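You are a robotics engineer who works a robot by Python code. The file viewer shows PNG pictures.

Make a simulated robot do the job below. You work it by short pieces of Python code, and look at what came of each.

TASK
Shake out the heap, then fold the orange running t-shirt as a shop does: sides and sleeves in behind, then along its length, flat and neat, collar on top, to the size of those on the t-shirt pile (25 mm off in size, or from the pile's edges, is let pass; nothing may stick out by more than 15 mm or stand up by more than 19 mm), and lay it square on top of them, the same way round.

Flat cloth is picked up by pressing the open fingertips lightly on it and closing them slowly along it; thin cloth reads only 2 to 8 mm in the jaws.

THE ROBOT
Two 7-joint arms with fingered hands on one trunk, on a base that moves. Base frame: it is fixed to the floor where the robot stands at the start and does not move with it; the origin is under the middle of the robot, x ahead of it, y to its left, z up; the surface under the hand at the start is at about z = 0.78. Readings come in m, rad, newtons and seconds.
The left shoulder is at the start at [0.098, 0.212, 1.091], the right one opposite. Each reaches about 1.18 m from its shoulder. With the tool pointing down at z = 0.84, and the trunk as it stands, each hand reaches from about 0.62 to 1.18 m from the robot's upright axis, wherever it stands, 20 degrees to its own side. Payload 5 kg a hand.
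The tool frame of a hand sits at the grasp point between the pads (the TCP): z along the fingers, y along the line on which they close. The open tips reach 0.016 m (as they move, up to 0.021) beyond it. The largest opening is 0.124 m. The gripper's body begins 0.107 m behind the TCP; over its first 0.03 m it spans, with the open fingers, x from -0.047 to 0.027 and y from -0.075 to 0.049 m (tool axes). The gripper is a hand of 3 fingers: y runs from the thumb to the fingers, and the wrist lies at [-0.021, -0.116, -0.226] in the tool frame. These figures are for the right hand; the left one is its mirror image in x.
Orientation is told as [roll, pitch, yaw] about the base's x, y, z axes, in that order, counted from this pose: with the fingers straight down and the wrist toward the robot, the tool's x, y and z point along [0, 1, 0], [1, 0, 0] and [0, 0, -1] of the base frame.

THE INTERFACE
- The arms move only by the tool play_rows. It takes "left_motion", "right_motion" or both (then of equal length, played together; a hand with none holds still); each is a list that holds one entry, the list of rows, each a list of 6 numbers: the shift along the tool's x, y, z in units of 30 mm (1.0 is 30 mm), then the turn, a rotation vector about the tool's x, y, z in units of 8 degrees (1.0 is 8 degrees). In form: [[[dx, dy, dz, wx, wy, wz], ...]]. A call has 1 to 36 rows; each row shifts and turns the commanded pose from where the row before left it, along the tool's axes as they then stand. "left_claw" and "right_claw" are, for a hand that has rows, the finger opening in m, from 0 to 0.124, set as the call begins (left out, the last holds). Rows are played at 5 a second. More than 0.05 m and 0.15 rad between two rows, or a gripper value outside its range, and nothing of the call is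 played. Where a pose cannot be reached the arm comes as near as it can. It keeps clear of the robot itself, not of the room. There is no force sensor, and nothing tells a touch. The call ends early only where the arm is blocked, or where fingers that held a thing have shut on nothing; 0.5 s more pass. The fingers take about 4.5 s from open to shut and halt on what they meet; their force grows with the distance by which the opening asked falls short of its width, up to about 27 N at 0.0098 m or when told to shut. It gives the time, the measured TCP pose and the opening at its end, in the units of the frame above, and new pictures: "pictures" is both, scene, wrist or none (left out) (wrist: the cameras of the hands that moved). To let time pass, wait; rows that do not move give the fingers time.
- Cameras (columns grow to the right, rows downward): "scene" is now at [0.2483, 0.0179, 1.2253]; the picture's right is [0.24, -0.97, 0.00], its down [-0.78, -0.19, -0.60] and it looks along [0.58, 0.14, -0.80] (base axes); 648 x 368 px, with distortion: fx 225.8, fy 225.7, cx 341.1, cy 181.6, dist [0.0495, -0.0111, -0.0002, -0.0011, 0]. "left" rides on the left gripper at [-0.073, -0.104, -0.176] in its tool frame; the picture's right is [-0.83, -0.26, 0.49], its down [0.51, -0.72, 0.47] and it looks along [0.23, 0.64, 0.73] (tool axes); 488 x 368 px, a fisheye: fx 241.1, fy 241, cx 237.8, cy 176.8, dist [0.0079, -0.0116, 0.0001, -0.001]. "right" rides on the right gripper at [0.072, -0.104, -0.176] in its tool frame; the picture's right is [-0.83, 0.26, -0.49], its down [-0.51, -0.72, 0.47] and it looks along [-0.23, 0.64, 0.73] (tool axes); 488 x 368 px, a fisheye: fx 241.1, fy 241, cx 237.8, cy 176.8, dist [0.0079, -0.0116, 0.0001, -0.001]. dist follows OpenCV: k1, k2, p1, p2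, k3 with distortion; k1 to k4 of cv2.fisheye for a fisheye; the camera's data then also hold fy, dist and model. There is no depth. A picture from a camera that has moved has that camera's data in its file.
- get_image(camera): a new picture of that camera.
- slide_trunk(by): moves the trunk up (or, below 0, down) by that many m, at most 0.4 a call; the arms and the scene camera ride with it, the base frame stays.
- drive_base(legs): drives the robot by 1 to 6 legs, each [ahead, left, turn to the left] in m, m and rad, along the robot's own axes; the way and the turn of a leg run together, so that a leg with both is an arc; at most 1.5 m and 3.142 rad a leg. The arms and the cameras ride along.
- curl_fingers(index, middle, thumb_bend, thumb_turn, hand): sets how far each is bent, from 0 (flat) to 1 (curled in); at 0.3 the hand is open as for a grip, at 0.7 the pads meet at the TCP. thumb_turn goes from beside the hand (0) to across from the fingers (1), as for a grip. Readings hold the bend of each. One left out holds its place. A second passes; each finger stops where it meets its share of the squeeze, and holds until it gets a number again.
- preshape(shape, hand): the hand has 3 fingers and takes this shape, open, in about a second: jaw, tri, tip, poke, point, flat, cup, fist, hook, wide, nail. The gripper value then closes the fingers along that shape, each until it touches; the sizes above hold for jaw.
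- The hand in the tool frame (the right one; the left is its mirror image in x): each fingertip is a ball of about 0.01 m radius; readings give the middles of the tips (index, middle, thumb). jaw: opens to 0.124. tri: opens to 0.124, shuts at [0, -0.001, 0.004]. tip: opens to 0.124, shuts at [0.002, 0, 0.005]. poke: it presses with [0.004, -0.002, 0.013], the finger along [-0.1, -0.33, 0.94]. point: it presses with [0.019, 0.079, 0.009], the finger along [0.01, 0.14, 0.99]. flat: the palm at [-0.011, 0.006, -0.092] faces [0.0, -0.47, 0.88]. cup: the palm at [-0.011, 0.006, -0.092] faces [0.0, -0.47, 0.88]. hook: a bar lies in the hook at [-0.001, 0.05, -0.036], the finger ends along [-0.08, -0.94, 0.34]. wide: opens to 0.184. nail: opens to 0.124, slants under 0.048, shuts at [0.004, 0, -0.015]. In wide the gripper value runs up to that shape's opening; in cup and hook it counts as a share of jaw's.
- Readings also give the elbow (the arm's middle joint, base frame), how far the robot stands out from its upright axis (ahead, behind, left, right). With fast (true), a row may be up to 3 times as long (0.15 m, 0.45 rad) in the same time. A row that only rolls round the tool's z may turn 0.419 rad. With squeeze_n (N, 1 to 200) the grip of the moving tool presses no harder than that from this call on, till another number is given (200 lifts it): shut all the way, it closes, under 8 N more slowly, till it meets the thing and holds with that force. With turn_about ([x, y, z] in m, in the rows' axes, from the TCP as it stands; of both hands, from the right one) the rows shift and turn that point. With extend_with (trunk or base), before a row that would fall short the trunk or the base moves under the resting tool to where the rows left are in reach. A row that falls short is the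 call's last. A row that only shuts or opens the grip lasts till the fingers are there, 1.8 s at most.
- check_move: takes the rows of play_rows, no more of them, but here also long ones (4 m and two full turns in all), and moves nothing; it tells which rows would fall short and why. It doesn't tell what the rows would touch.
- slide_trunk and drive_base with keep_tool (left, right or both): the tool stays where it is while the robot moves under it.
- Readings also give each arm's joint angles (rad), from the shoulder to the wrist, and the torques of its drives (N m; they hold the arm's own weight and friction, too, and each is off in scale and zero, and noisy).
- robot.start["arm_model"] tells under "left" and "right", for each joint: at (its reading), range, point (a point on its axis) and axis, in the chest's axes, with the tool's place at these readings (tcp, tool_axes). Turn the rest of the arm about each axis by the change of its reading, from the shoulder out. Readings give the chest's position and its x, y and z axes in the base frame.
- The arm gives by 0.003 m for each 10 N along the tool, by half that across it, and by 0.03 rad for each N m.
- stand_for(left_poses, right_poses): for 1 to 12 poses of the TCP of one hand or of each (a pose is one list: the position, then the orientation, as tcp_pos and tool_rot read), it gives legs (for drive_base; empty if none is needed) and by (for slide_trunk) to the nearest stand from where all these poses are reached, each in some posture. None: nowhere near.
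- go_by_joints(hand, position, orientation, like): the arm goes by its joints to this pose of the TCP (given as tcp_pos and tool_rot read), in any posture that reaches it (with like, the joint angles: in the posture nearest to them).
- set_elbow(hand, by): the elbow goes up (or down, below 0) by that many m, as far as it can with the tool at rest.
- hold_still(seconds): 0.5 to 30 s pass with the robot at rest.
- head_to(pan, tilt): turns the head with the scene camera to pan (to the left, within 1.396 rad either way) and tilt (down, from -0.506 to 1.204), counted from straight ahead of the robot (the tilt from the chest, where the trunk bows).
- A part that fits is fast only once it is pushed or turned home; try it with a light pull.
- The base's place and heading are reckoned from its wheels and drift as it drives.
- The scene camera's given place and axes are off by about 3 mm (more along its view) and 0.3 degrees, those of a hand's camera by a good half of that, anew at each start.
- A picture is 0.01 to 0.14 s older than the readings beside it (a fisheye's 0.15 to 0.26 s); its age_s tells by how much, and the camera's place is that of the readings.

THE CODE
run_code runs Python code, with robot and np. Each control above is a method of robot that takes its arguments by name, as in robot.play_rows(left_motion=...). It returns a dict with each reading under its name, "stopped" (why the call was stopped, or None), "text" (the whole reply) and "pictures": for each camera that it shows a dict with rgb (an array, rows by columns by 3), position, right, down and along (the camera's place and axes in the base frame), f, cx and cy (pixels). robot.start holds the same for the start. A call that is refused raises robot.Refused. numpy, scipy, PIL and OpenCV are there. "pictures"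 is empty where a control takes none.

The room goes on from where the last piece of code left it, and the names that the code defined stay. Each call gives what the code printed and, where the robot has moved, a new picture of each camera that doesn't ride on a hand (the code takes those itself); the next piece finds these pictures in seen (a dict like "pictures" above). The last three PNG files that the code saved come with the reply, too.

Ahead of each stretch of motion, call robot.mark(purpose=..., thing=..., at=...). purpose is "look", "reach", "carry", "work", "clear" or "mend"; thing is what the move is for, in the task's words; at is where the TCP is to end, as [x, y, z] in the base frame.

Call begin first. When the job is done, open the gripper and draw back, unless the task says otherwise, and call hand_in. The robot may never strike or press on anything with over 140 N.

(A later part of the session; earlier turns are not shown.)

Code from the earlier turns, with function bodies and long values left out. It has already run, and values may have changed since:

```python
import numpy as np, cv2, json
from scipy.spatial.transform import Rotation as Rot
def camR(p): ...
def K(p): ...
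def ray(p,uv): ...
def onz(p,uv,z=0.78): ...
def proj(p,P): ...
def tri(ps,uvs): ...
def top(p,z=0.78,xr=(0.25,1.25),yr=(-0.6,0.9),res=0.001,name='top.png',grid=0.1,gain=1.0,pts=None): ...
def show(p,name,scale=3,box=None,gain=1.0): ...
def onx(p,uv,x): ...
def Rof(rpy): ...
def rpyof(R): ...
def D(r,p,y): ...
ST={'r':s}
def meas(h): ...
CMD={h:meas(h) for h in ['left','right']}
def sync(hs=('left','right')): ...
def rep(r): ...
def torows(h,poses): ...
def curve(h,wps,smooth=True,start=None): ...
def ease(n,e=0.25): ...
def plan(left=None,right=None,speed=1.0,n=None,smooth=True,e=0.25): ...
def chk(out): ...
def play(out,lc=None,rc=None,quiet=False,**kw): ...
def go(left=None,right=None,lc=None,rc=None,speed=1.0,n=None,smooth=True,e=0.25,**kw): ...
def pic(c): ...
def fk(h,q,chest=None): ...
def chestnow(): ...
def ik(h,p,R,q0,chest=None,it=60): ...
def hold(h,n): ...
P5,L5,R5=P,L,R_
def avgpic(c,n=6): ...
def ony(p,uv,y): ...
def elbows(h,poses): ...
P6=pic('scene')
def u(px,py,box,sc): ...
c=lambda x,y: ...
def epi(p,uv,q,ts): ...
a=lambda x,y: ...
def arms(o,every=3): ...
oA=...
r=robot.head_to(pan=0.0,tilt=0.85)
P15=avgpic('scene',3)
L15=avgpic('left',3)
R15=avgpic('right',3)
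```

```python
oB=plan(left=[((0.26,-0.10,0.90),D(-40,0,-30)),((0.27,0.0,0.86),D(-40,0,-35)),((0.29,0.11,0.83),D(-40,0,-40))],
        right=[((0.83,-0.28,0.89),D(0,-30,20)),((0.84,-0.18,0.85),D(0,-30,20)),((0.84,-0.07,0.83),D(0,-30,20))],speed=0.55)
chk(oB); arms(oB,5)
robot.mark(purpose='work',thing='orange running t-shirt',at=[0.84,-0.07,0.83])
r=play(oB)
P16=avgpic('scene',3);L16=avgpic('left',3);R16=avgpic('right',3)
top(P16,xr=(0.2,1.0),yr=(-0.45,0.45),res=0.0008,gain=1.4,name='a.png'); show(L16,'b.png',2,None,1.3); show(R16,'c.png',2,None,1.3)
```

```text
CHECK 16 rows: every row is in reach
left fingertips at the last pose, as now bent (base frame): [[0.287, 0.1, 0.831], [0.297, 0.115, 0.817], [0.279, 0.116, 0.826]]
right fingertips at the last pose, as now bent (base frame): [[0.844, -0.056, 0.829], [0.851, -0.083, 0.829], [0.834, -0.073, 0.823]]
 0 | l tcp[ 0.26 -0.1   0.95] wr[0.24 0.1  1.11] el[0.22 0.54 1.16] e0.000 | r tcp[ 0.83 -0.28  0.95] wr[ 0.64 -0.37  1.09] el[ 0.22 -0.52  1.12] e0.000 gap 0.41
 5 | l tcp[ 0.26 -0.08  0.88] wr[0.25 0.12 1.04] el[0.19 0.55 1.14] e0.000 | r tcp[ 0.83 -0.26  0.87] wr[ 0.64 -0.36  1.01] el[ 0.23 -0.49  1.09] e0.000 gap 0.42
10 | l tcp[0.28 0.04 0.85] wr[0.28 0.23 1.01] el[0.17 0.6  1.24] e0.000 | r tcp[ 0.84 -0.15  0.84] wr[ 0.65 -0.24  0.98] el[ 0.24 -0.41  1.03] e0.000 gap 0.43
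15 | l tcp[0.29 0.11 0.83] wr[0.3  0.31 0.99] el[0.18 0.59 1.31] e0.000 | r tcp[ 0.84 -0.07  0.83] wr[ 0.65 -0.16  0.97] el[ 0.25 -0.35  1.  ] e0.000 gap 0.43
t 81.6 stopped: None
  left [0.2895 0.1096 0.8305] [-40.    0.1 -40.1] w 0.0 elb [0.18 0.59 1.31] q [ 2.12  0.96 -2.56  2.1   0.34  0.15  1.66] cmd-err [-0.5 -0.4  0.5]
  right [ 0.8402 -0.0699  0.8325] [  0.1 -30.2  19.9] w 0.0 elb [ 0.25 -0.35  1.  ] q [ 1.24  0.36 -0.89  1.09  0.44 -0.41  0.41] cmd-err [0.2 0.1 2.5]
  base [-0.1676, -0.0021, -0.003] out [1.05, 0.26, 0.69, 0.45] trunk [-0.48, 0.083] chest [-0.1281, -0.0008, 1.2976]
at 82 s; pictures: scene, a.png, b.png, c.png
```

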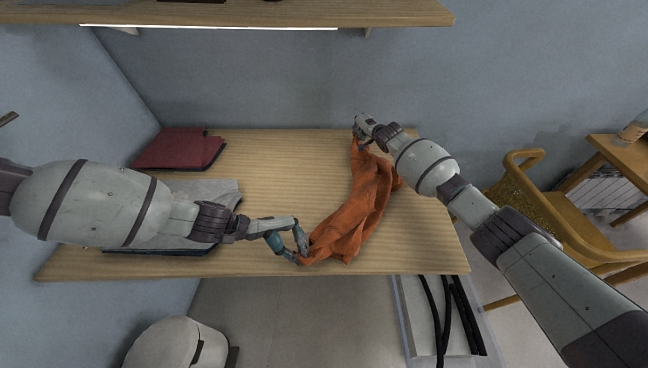

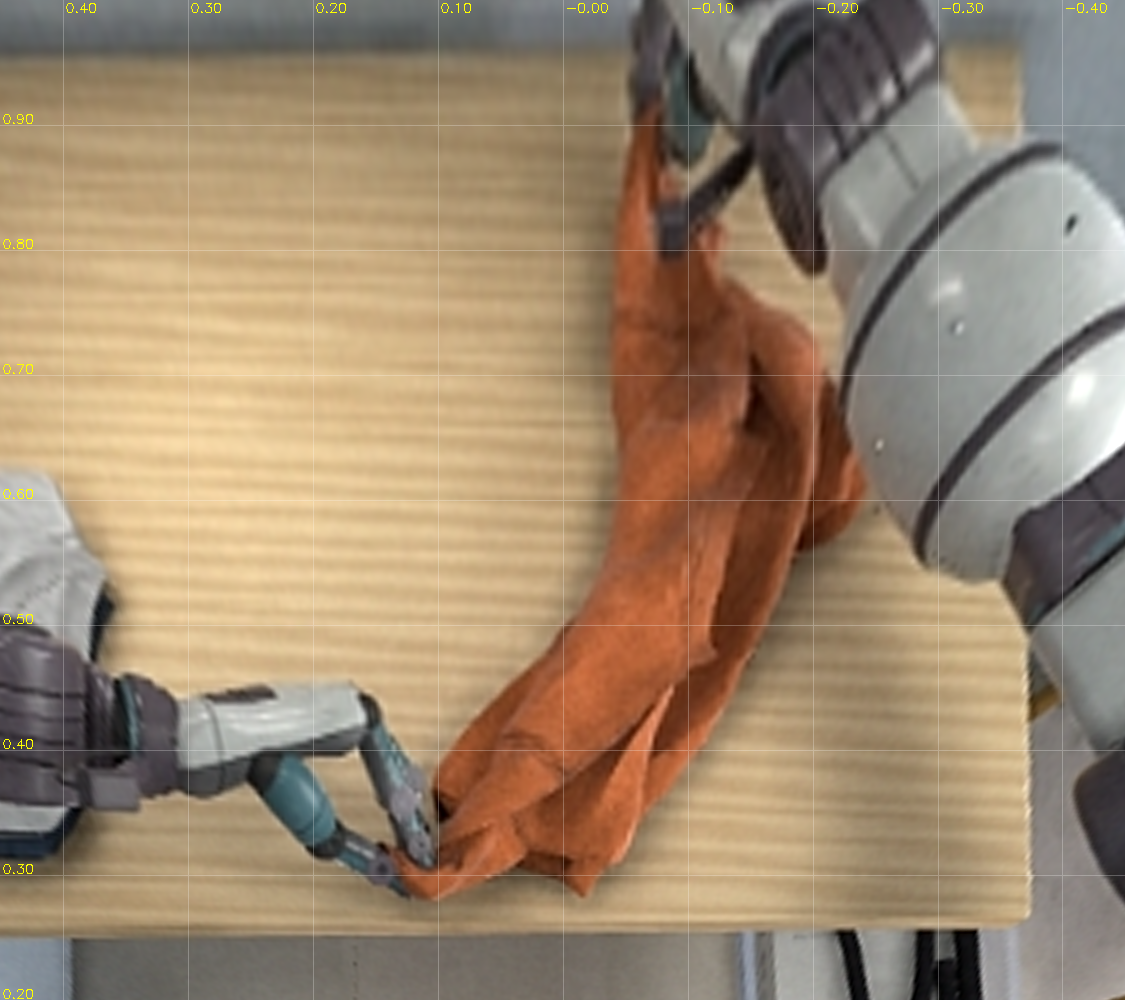

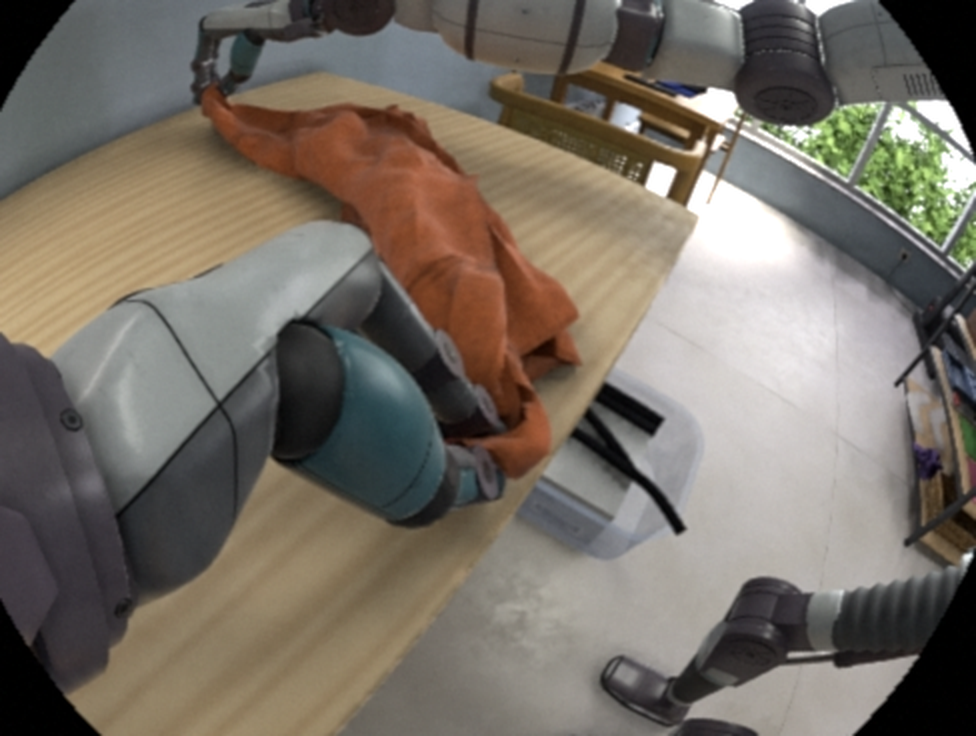

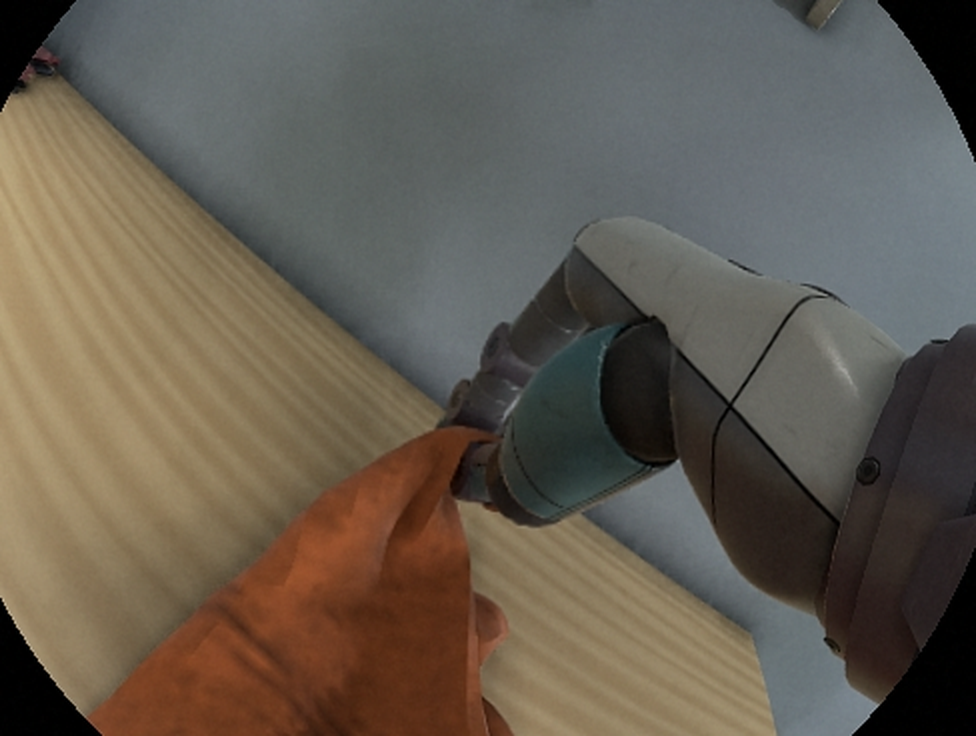

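```python
P16=avgpic('scene',8);L16=avgpic('left',6)
show(P16,'a.png',9,(285,120,415,275),1.8); show(L16,'b.png',6,(90,30,310,250),1.4)
```

```text
at 85 s; pictures: a.png, b.png
```

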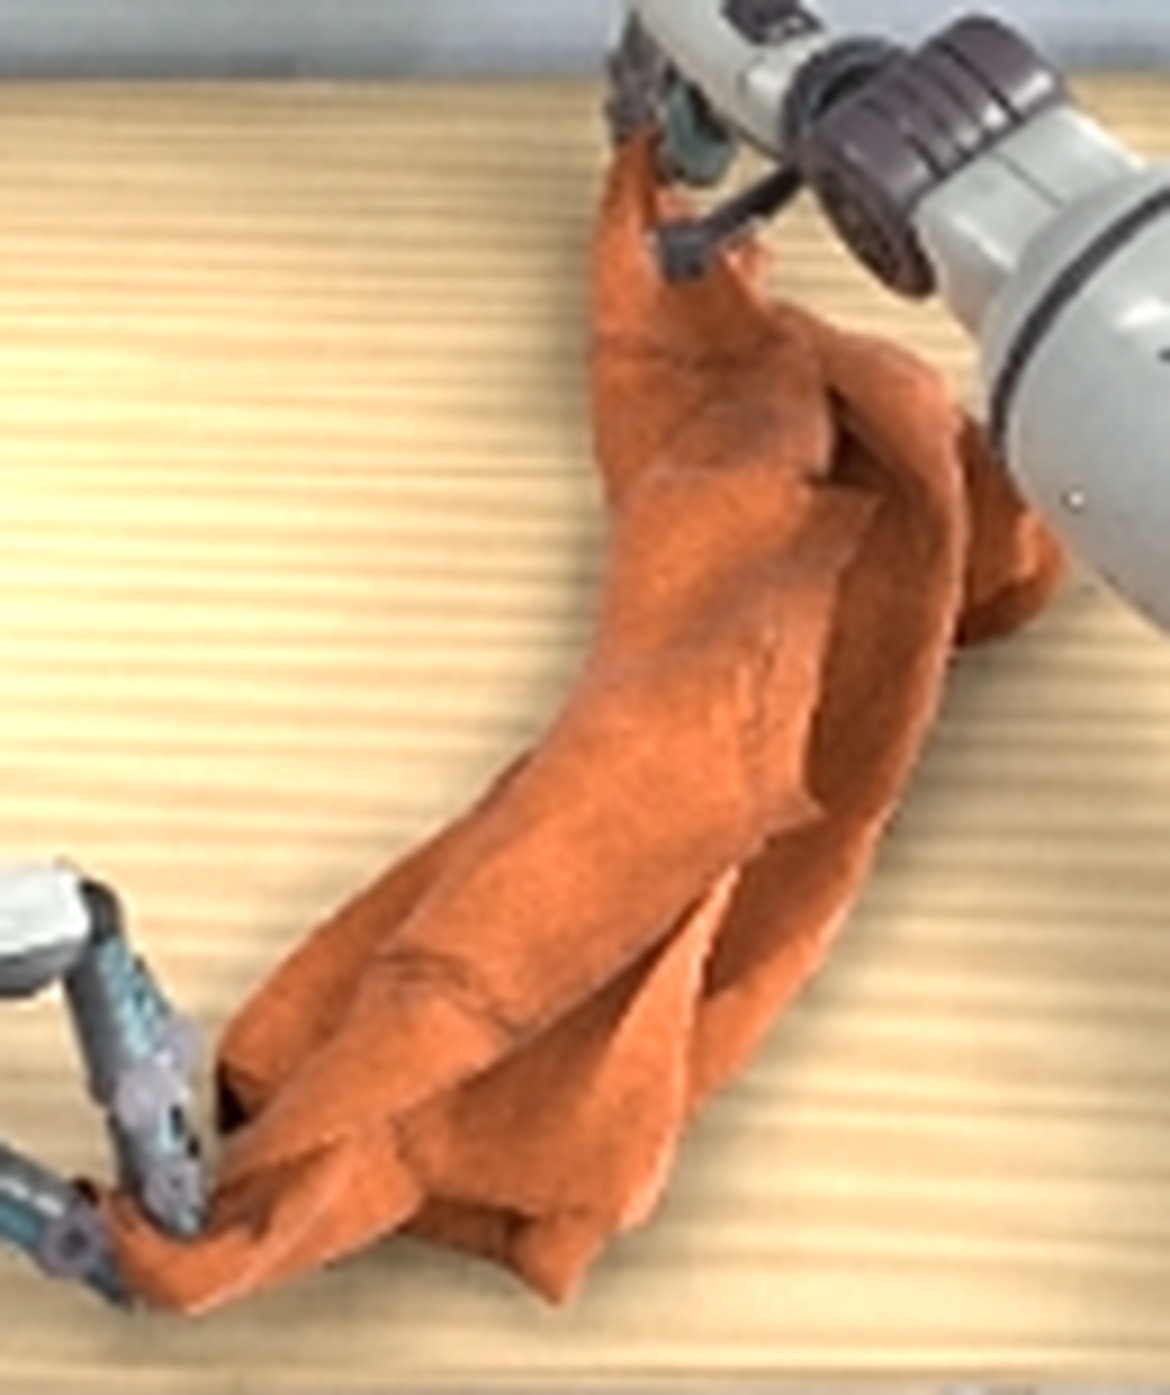

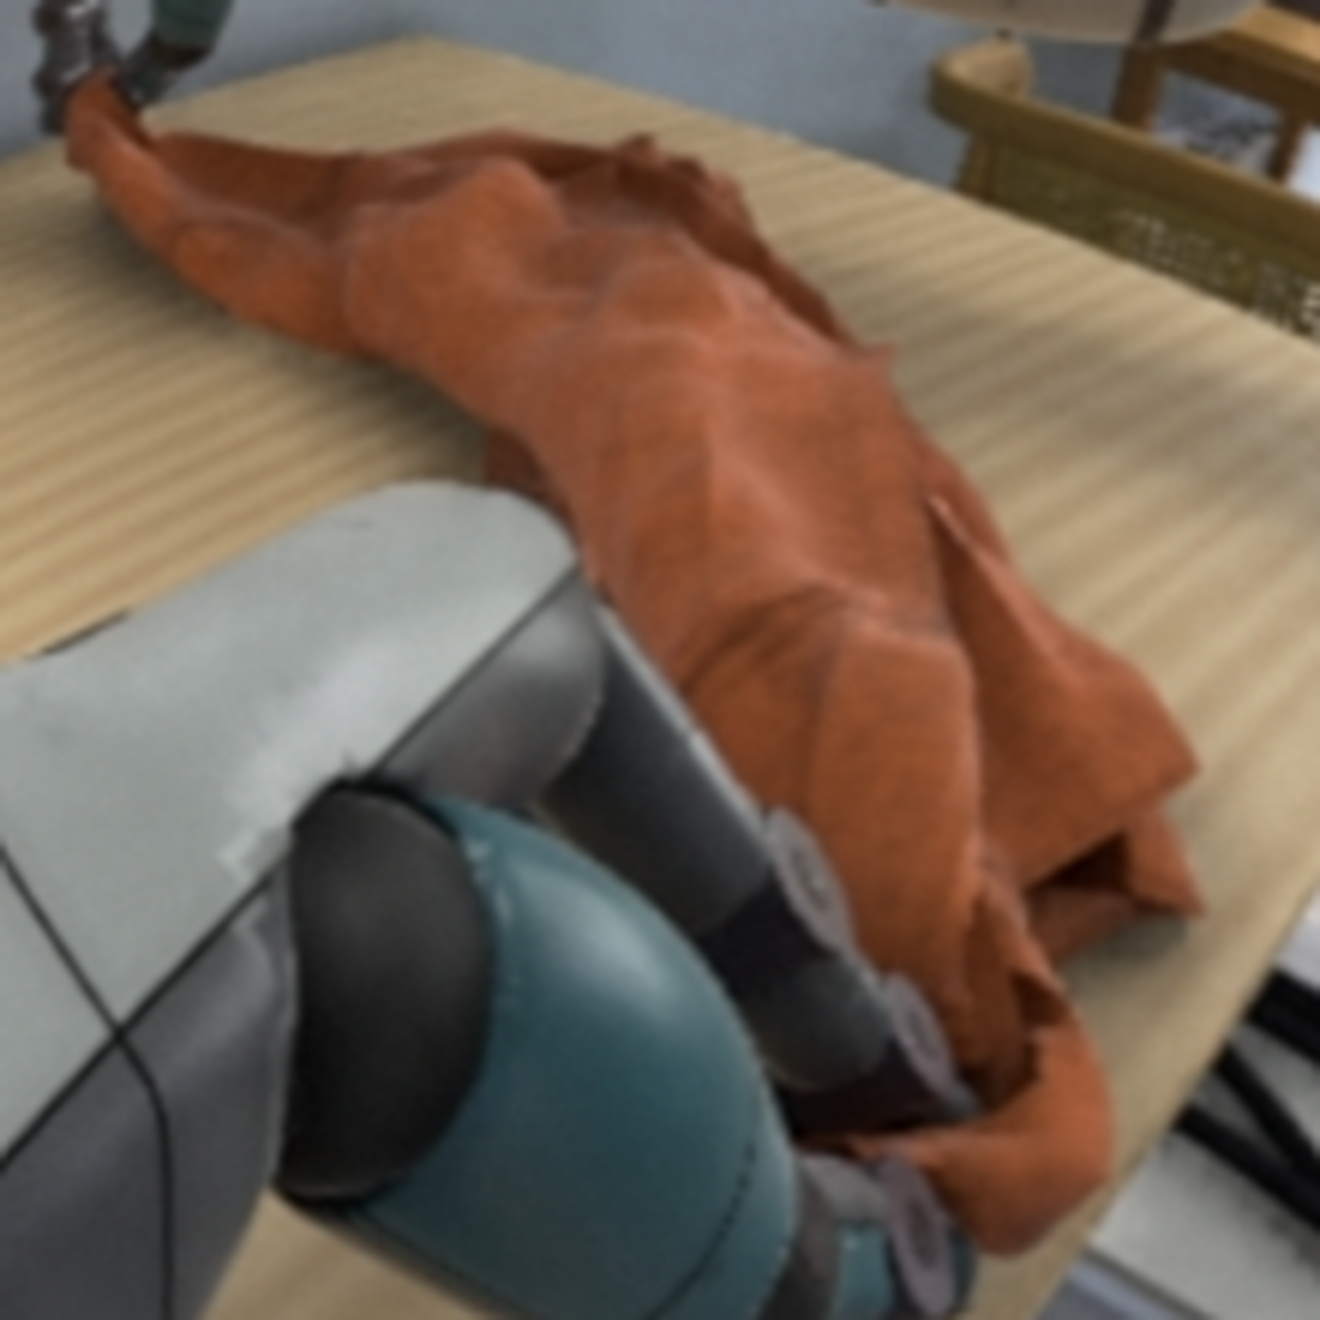

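```python
a=lambda x,y:u(x,y,(285,120),9); b=lambda x,y:u(x,y,(90,30),6)
print('near sh',tri([P16,L16],[a(520,1030),b(945,635)]))
print('collar near',tri([P16,L16],[a(820,815),b(888,350)]))
print('collar far',tri([P16,L16],[a(878,492),b(650,138)]))
print('far sh',tri([P16,L16],[a(815,362),b(350,157)]))
def Ln(yaw,ang=0,dirn=0):
    d=np.radians(dirn); ax=np.array([np.sin(d),-np.cos(d),0])   # fingers lean toward dirn
    return Rot.from_rotvec(ax*np.radians(ang)).as_matrix()@D(0,0,yaw)
oC=plan(left=[((0.29,0.14,0.91),D(-35,0,-40)),((0.50,0.15,0.95),Ln(-70,20,-40)),((0.68,-0.06,0.91),Ln(-95,18,-5))],
        right=[((0.83,-0.09,0.91),D(0,-30,20)),((0.58,-0.25,0.95),D(0,-15,0)),((0.37,-0.06,0.92),D(0,0,-20))],speed=0.9)
chk(oC); arms(oC,3)
```

```text
near sh (array([ 0.3527, -0.0055,  0.8346]), [0.0015449317143545124, 0.0015449317143544738])
collar near (array([ 0.4402, -0.1137,  0.8333]), [0.0027382829806066986, 0.002738282980606826])
collar far (array([ 0.5706, -0.1479,  0.8593]), [0.0010708340346815106, 0.0010708340346813128])
far sh (array([ 0.7055, -0.1351,  0.8164]), [0.011027301998391685, 0.011027301998391562])
CHECK 22 rows: every row is in reach
left fingertips at the last pose, as now bent (base frame): [[0.673, -0.064, 0.903], [0.695, -0.064, 0.911], [0.683, -0.049, 0.907]]
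right fingertips at the last pose, as now bent (base frame): [[0.379, -0.052, 0.916], [0.368, -0.077, 0.917], [0.36, -0.058, 0.918]]
 0 | l tcp[0.29 0.12 0.84] wr[0.3  0.31 1.01] el[0.17 0.6  1.32] e0.000 | r tcp[ 0.84 -0.07  0.84] wr[ 0.65 -0.17  0.98] el[ 0.25 -0.36  1.01] e0.000 gap 0.43
 3 | l tcp[0.29 0.14 0.91] wr[0.3  0.33 1.08] el[0.11 0.63 1.34] e0.000 | r tcp[ 0.83 -0.09  0.91] wr[ 0.64 -0.18  1.05] el[ 0.25 -0.39  1.03] e0.000 gap 0.47
 6 | l tcp[0.33 0.15 0.93] wr[0.31 0.32 1.12] el[0.11 0.63 1.36] e0.000 | r tcp[ 0.76 -0.15  0.93] wr[ 0.58 -0.22  1.09] el[ 0.21 -0.45  1.02] e0.000 gap 0.46
 9 | l tcp[0.43 0.15 0.95] wr[0.38 0.32 1.13] el[0.13 0.62 1.34] e0.000 | r tcp[ 0.66 -0.23  0.95] wr[ 0.48 -0.27  1.12] el[ 0.13 -0.53  1.03] e0.000 gap 0.43
12 | l tcp[0.51 0.15 0.95] wr[0.44 0.31 1.13] el[0.16 0.61 1.31] e0.000 | r tcp[ 0.56 -0.25  0.95] wr[ 0.39 -0.27  1.14] el[ 0.09 -0.57  1.03] e0.000 gap 0.40
15 | l tcp[0.58 0.1  0.94] wr[0.53 0.24 1.14] el[0.24 0.54 1.3 ] e0.000 | r tcp[ 0.48 -0.21  0.94] wr[ 0.33 -0.21  1.15] el[ 0.09 -0.55  1.01] e0.000 gap 0.32
18 | l tcp[ 0.65 -0.    0.92] wr[0.6  0.13 1.14] el[0.32 0.43 1.29] e0.000 | r tcp[ 0.41 -0.12  0.93] wr[ 0.28 -0.1   1.15] el[ 0.12 -0.47  0.96] e0.000 gap 0.27
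21 | l tcp[ 0.68 -0.06  0.91] wr[0.64 0.06 1.13] el[0.35 0.36 1.28] e0.000 | r tcp[ 0.37 -0.06  0.92] wr[ 0.25 -0.04  1.15] el[ 0.2  -0.46  1.02] e0.000 gap 0.31
at 86 s; pictures: scene
```

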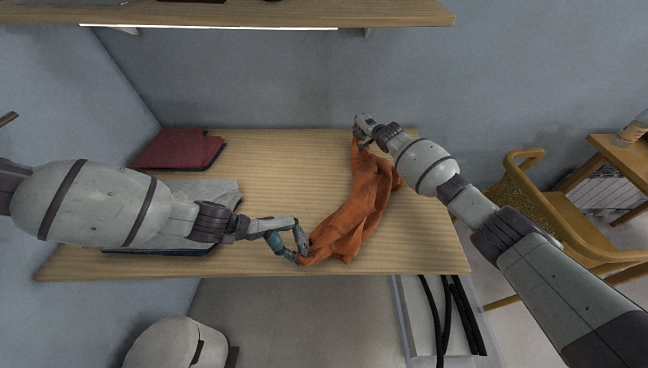

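```python
robot.mark(purpose='clear',thing='orange running t-shirt',at=[0.83,-0.09,0.91])
r=play(hold(['left','right'],1),lc=0.045,rc=0.045,quiet=True)
robot.mark(purpose='reach',thing='orange running t-shirt',at=[0.37,-0.06,0.92])
r=play(oC)
P17=avgpic('scene',3);L17=avgpic('left',4);R17=avgpic('right',4)
show(P17,'a.png',5,(250,80,480,300),1.6); show(L17,'b.png',3,None,1.3); show(R17,'c.png',3,None,1.3)
```

```text
t 92.4 stopped: None
  left [ 0.6789 -0.061   0.91  ] [ 18.1   0.2 -94.8] w 0.0445 elb [0.35 0.36 1.28] q [ 1.96  0.38 -1.92  1.28 -1.03  0.6   1.98] cmd-err [-1.1 -1.   0. ]
  right [ 0.3696 -0.0599  0.9222] [  0.1  -0.1 -20. ] w 0.0435 elb [ 0.2  -0.46  1.02] q [ 1.2   0.61 -1.17  2.34  0.36 -2.01  1.59] cmd-err [-0.4  0.1  2.2]
  base [-0.1677, -0.0021, -0.003] out [0.88, 0.26, 0.45, 0.55] trunk [-0.48, 0.083] chest [-0.1284, -0.0004, 1.2977]
at 92 s; pictures: scene, a.png, b.png, c.png
```

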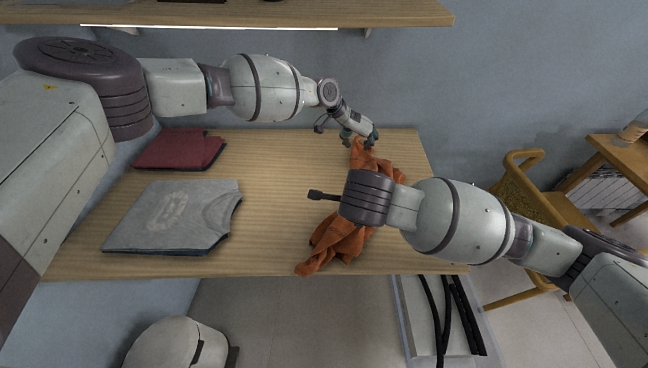

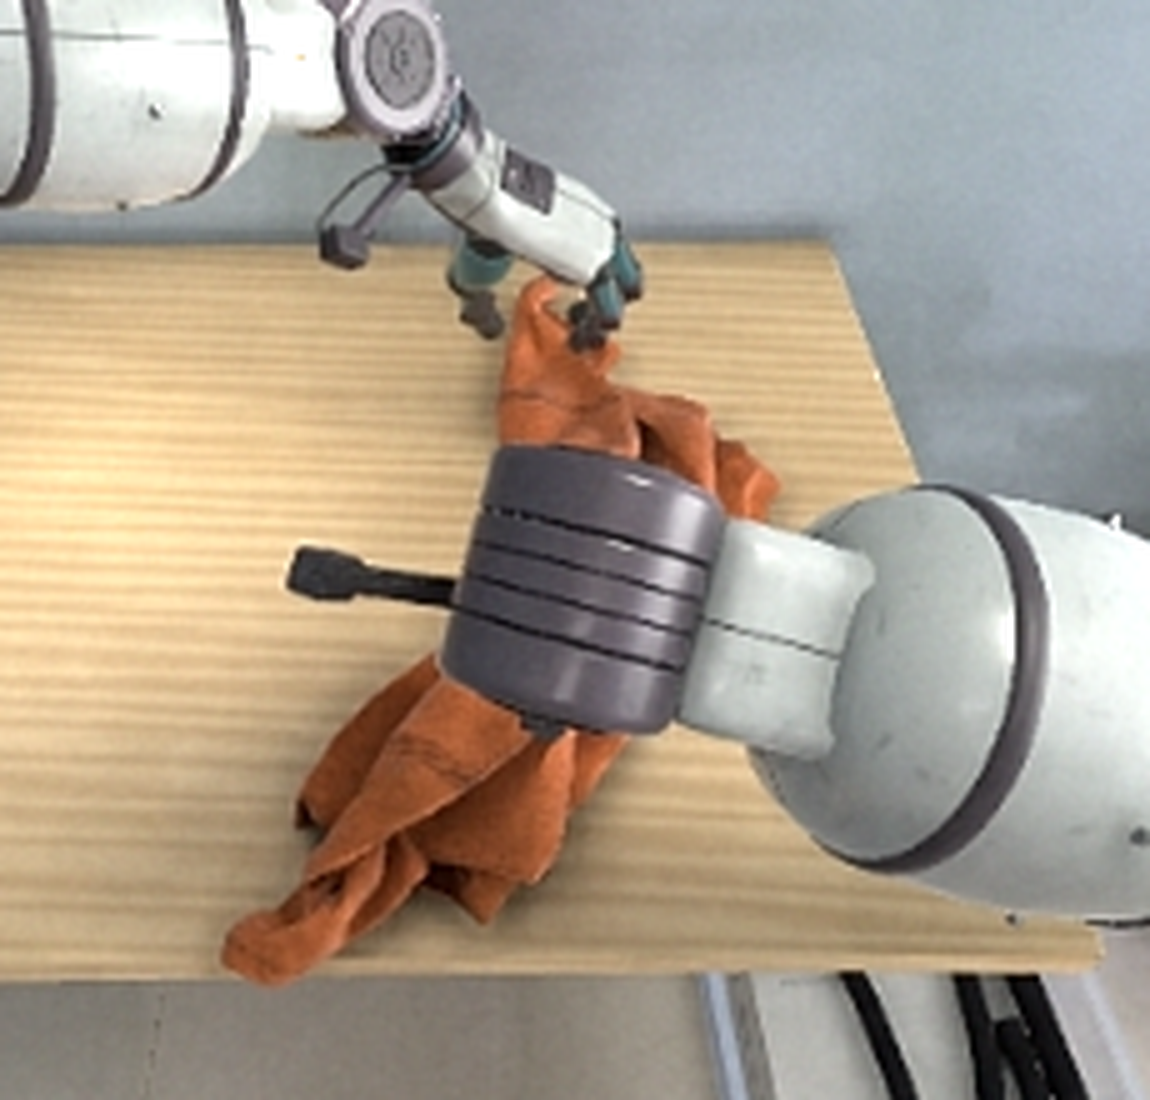

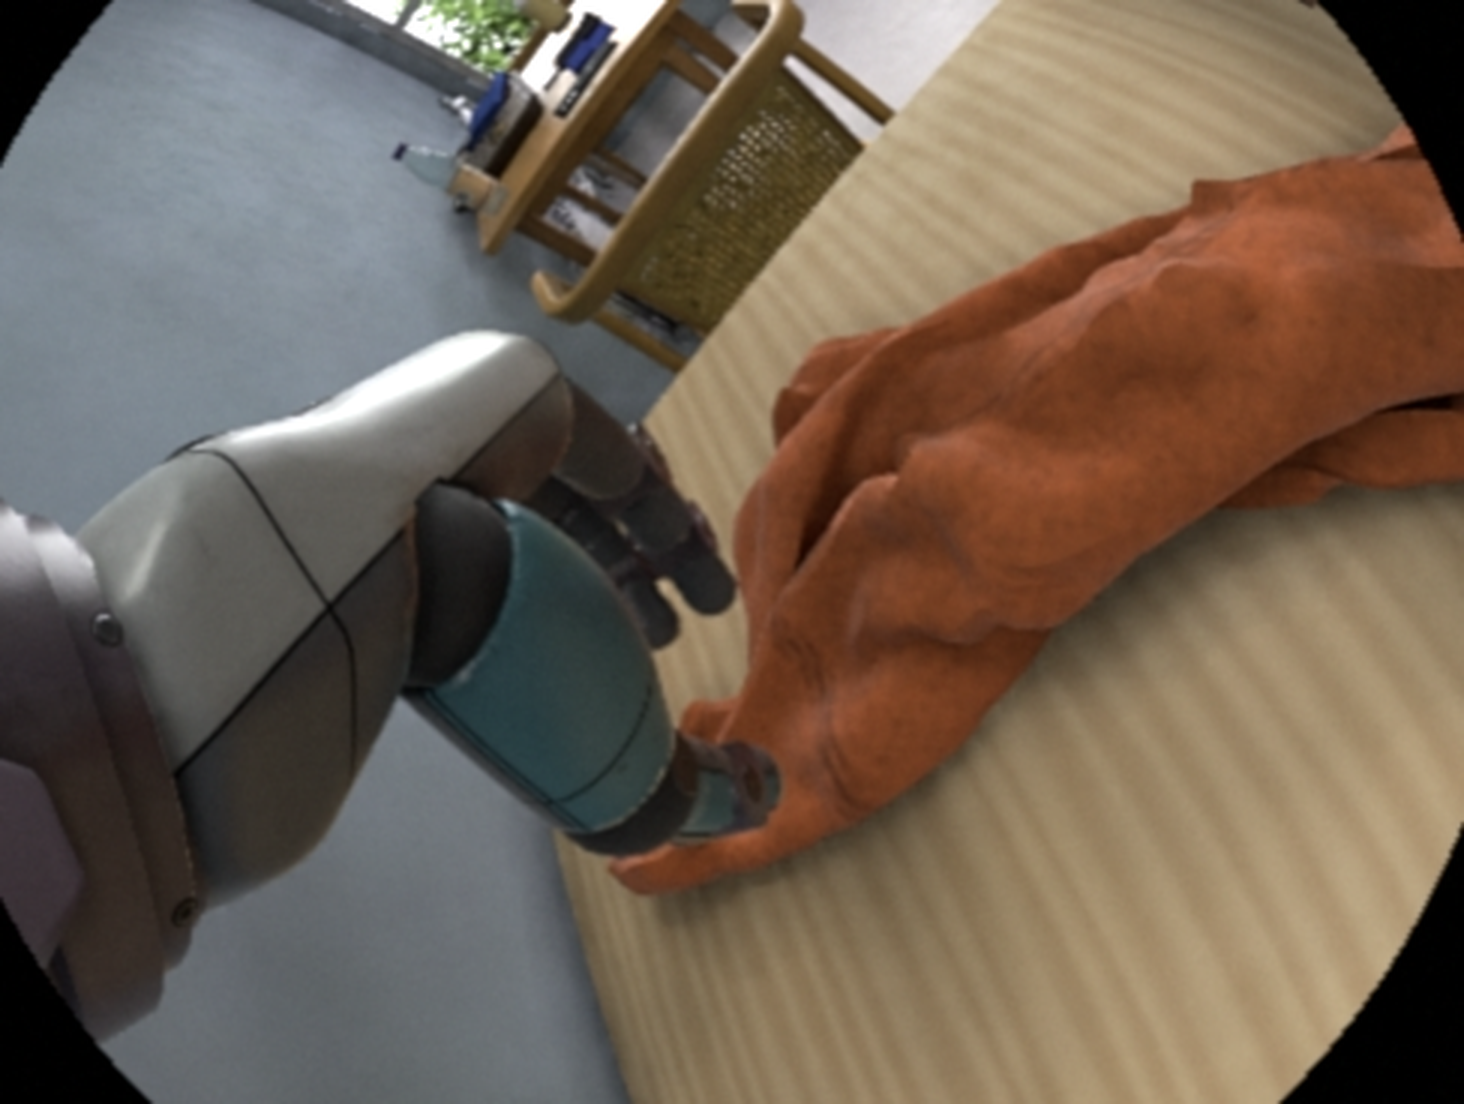

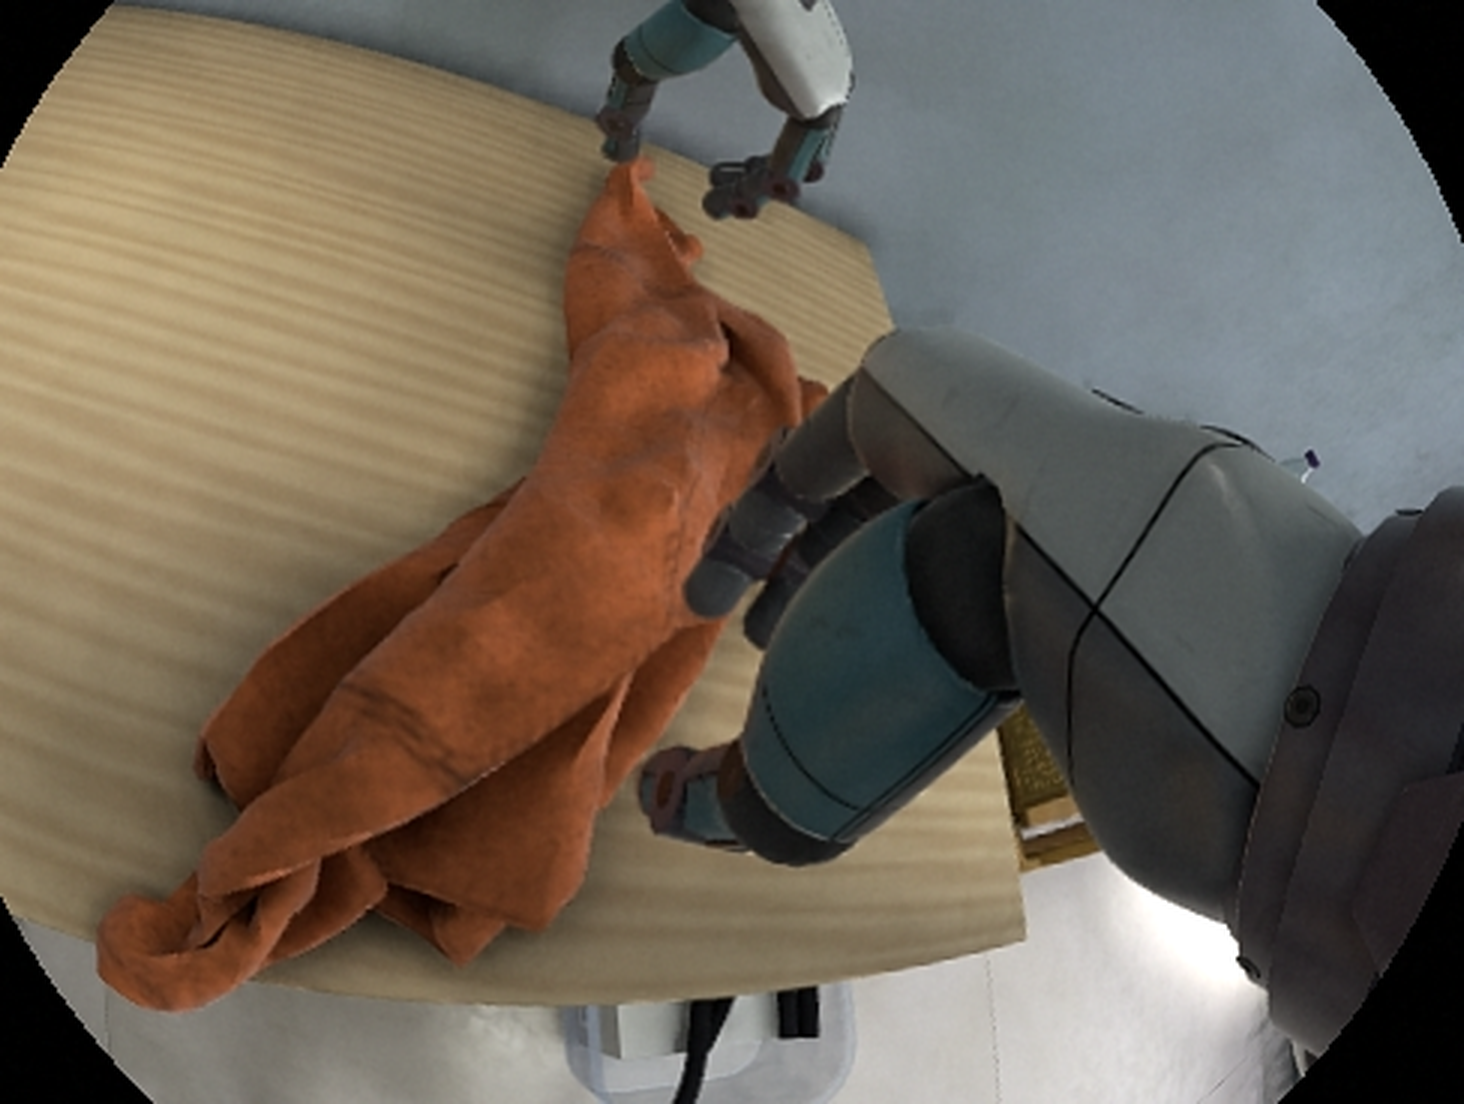

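```python
a=lambda x,y:u(x,y,(250,80),5); t3=lambda x,y:(x/3,y/3)
print('near sh',tri([P17,R17],[a(470,783),t3(465,785)]))
print('near seam top',tri([P17,R17],[a(398,735),t3(342,685)]))
print('low corner',tri([P17,R17],[a(540,880),t3(547,930)]))
print('low corner2',tri([P17,R17],[a(485,922),t3(465,965)]))
print('ridge meets',tri([P17,R17],[a(570,735),t3(618,695)]))
print('pit',tri([P17,R17],[a(405,835),t3(355,850)]))
print('far sh',tri([L17,R17,P17],[t3(775,615),t3(705,290),a(625,402)]))
print('far sh2',tri([L17,R17],[t3(892,478),t3(722,362)]))
print('far seam L',tri([L17,R17,P17],[t3(868,808),t3(575,250),a(500,398)]))
print('far ridge',tri([L17,R17,P17],[t3(738,525),t3(778,335),a(708,408)]))
show(L17,'b.png',9,(220,110,360,270),1.5); show(R17,'c.png',9,(100,200,230,330),1.6); show(R17,'a.png',12,(180,60,280,160),1.6)
```

```text
near sh (array([ 0.3523, -0.0085,  0.8174]), [0.0007597297610820461, 0.0007597297610821077])
near seam top (array([0.3835, 0.0404, 0.8194]), [0.00480498832231251, 0.004804988322312476])
low corner (array([ 0.2978, -0.0486,  0.8021]), [0.0015912963134703368, 0.001591296313470359])
low corner2 (array([ 0.28  , -0.0171,  0.7864]), [0.0006623075011987818, 0.0006623075011987675])
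ridge meets (array([ 0.4035, -0.0777,  0.7954]), [0.005049860716010635, 0.005049860716010571])
pit (array([0.3212, 0.031 , 0.8126]), [0.001435811474898998, 0.001435811474898994])
far sh (array([ 0.7058, -0.1367,  0.8095]), [0.003540021476374266, 0.006066027612235662, 0.00585548515807365])
far sh2 (array([ 0.6184, -0.1314,  0.8285]), [0.0010003111001932255, 0.001000311100193193])
far seam L (array([ 0.7139, -0.037 ,  0.8001]), [0.0024886972315871585, 0.002641396817542952, 0.0005801898770220923])
far ridge (array([ 0.7085, -0.2082,  0.7972]), [0.003799191321258371, 0.004578185335908139, 0.00350811509130319])
at 92 s; pictures: b.png, c.png, a.png
```

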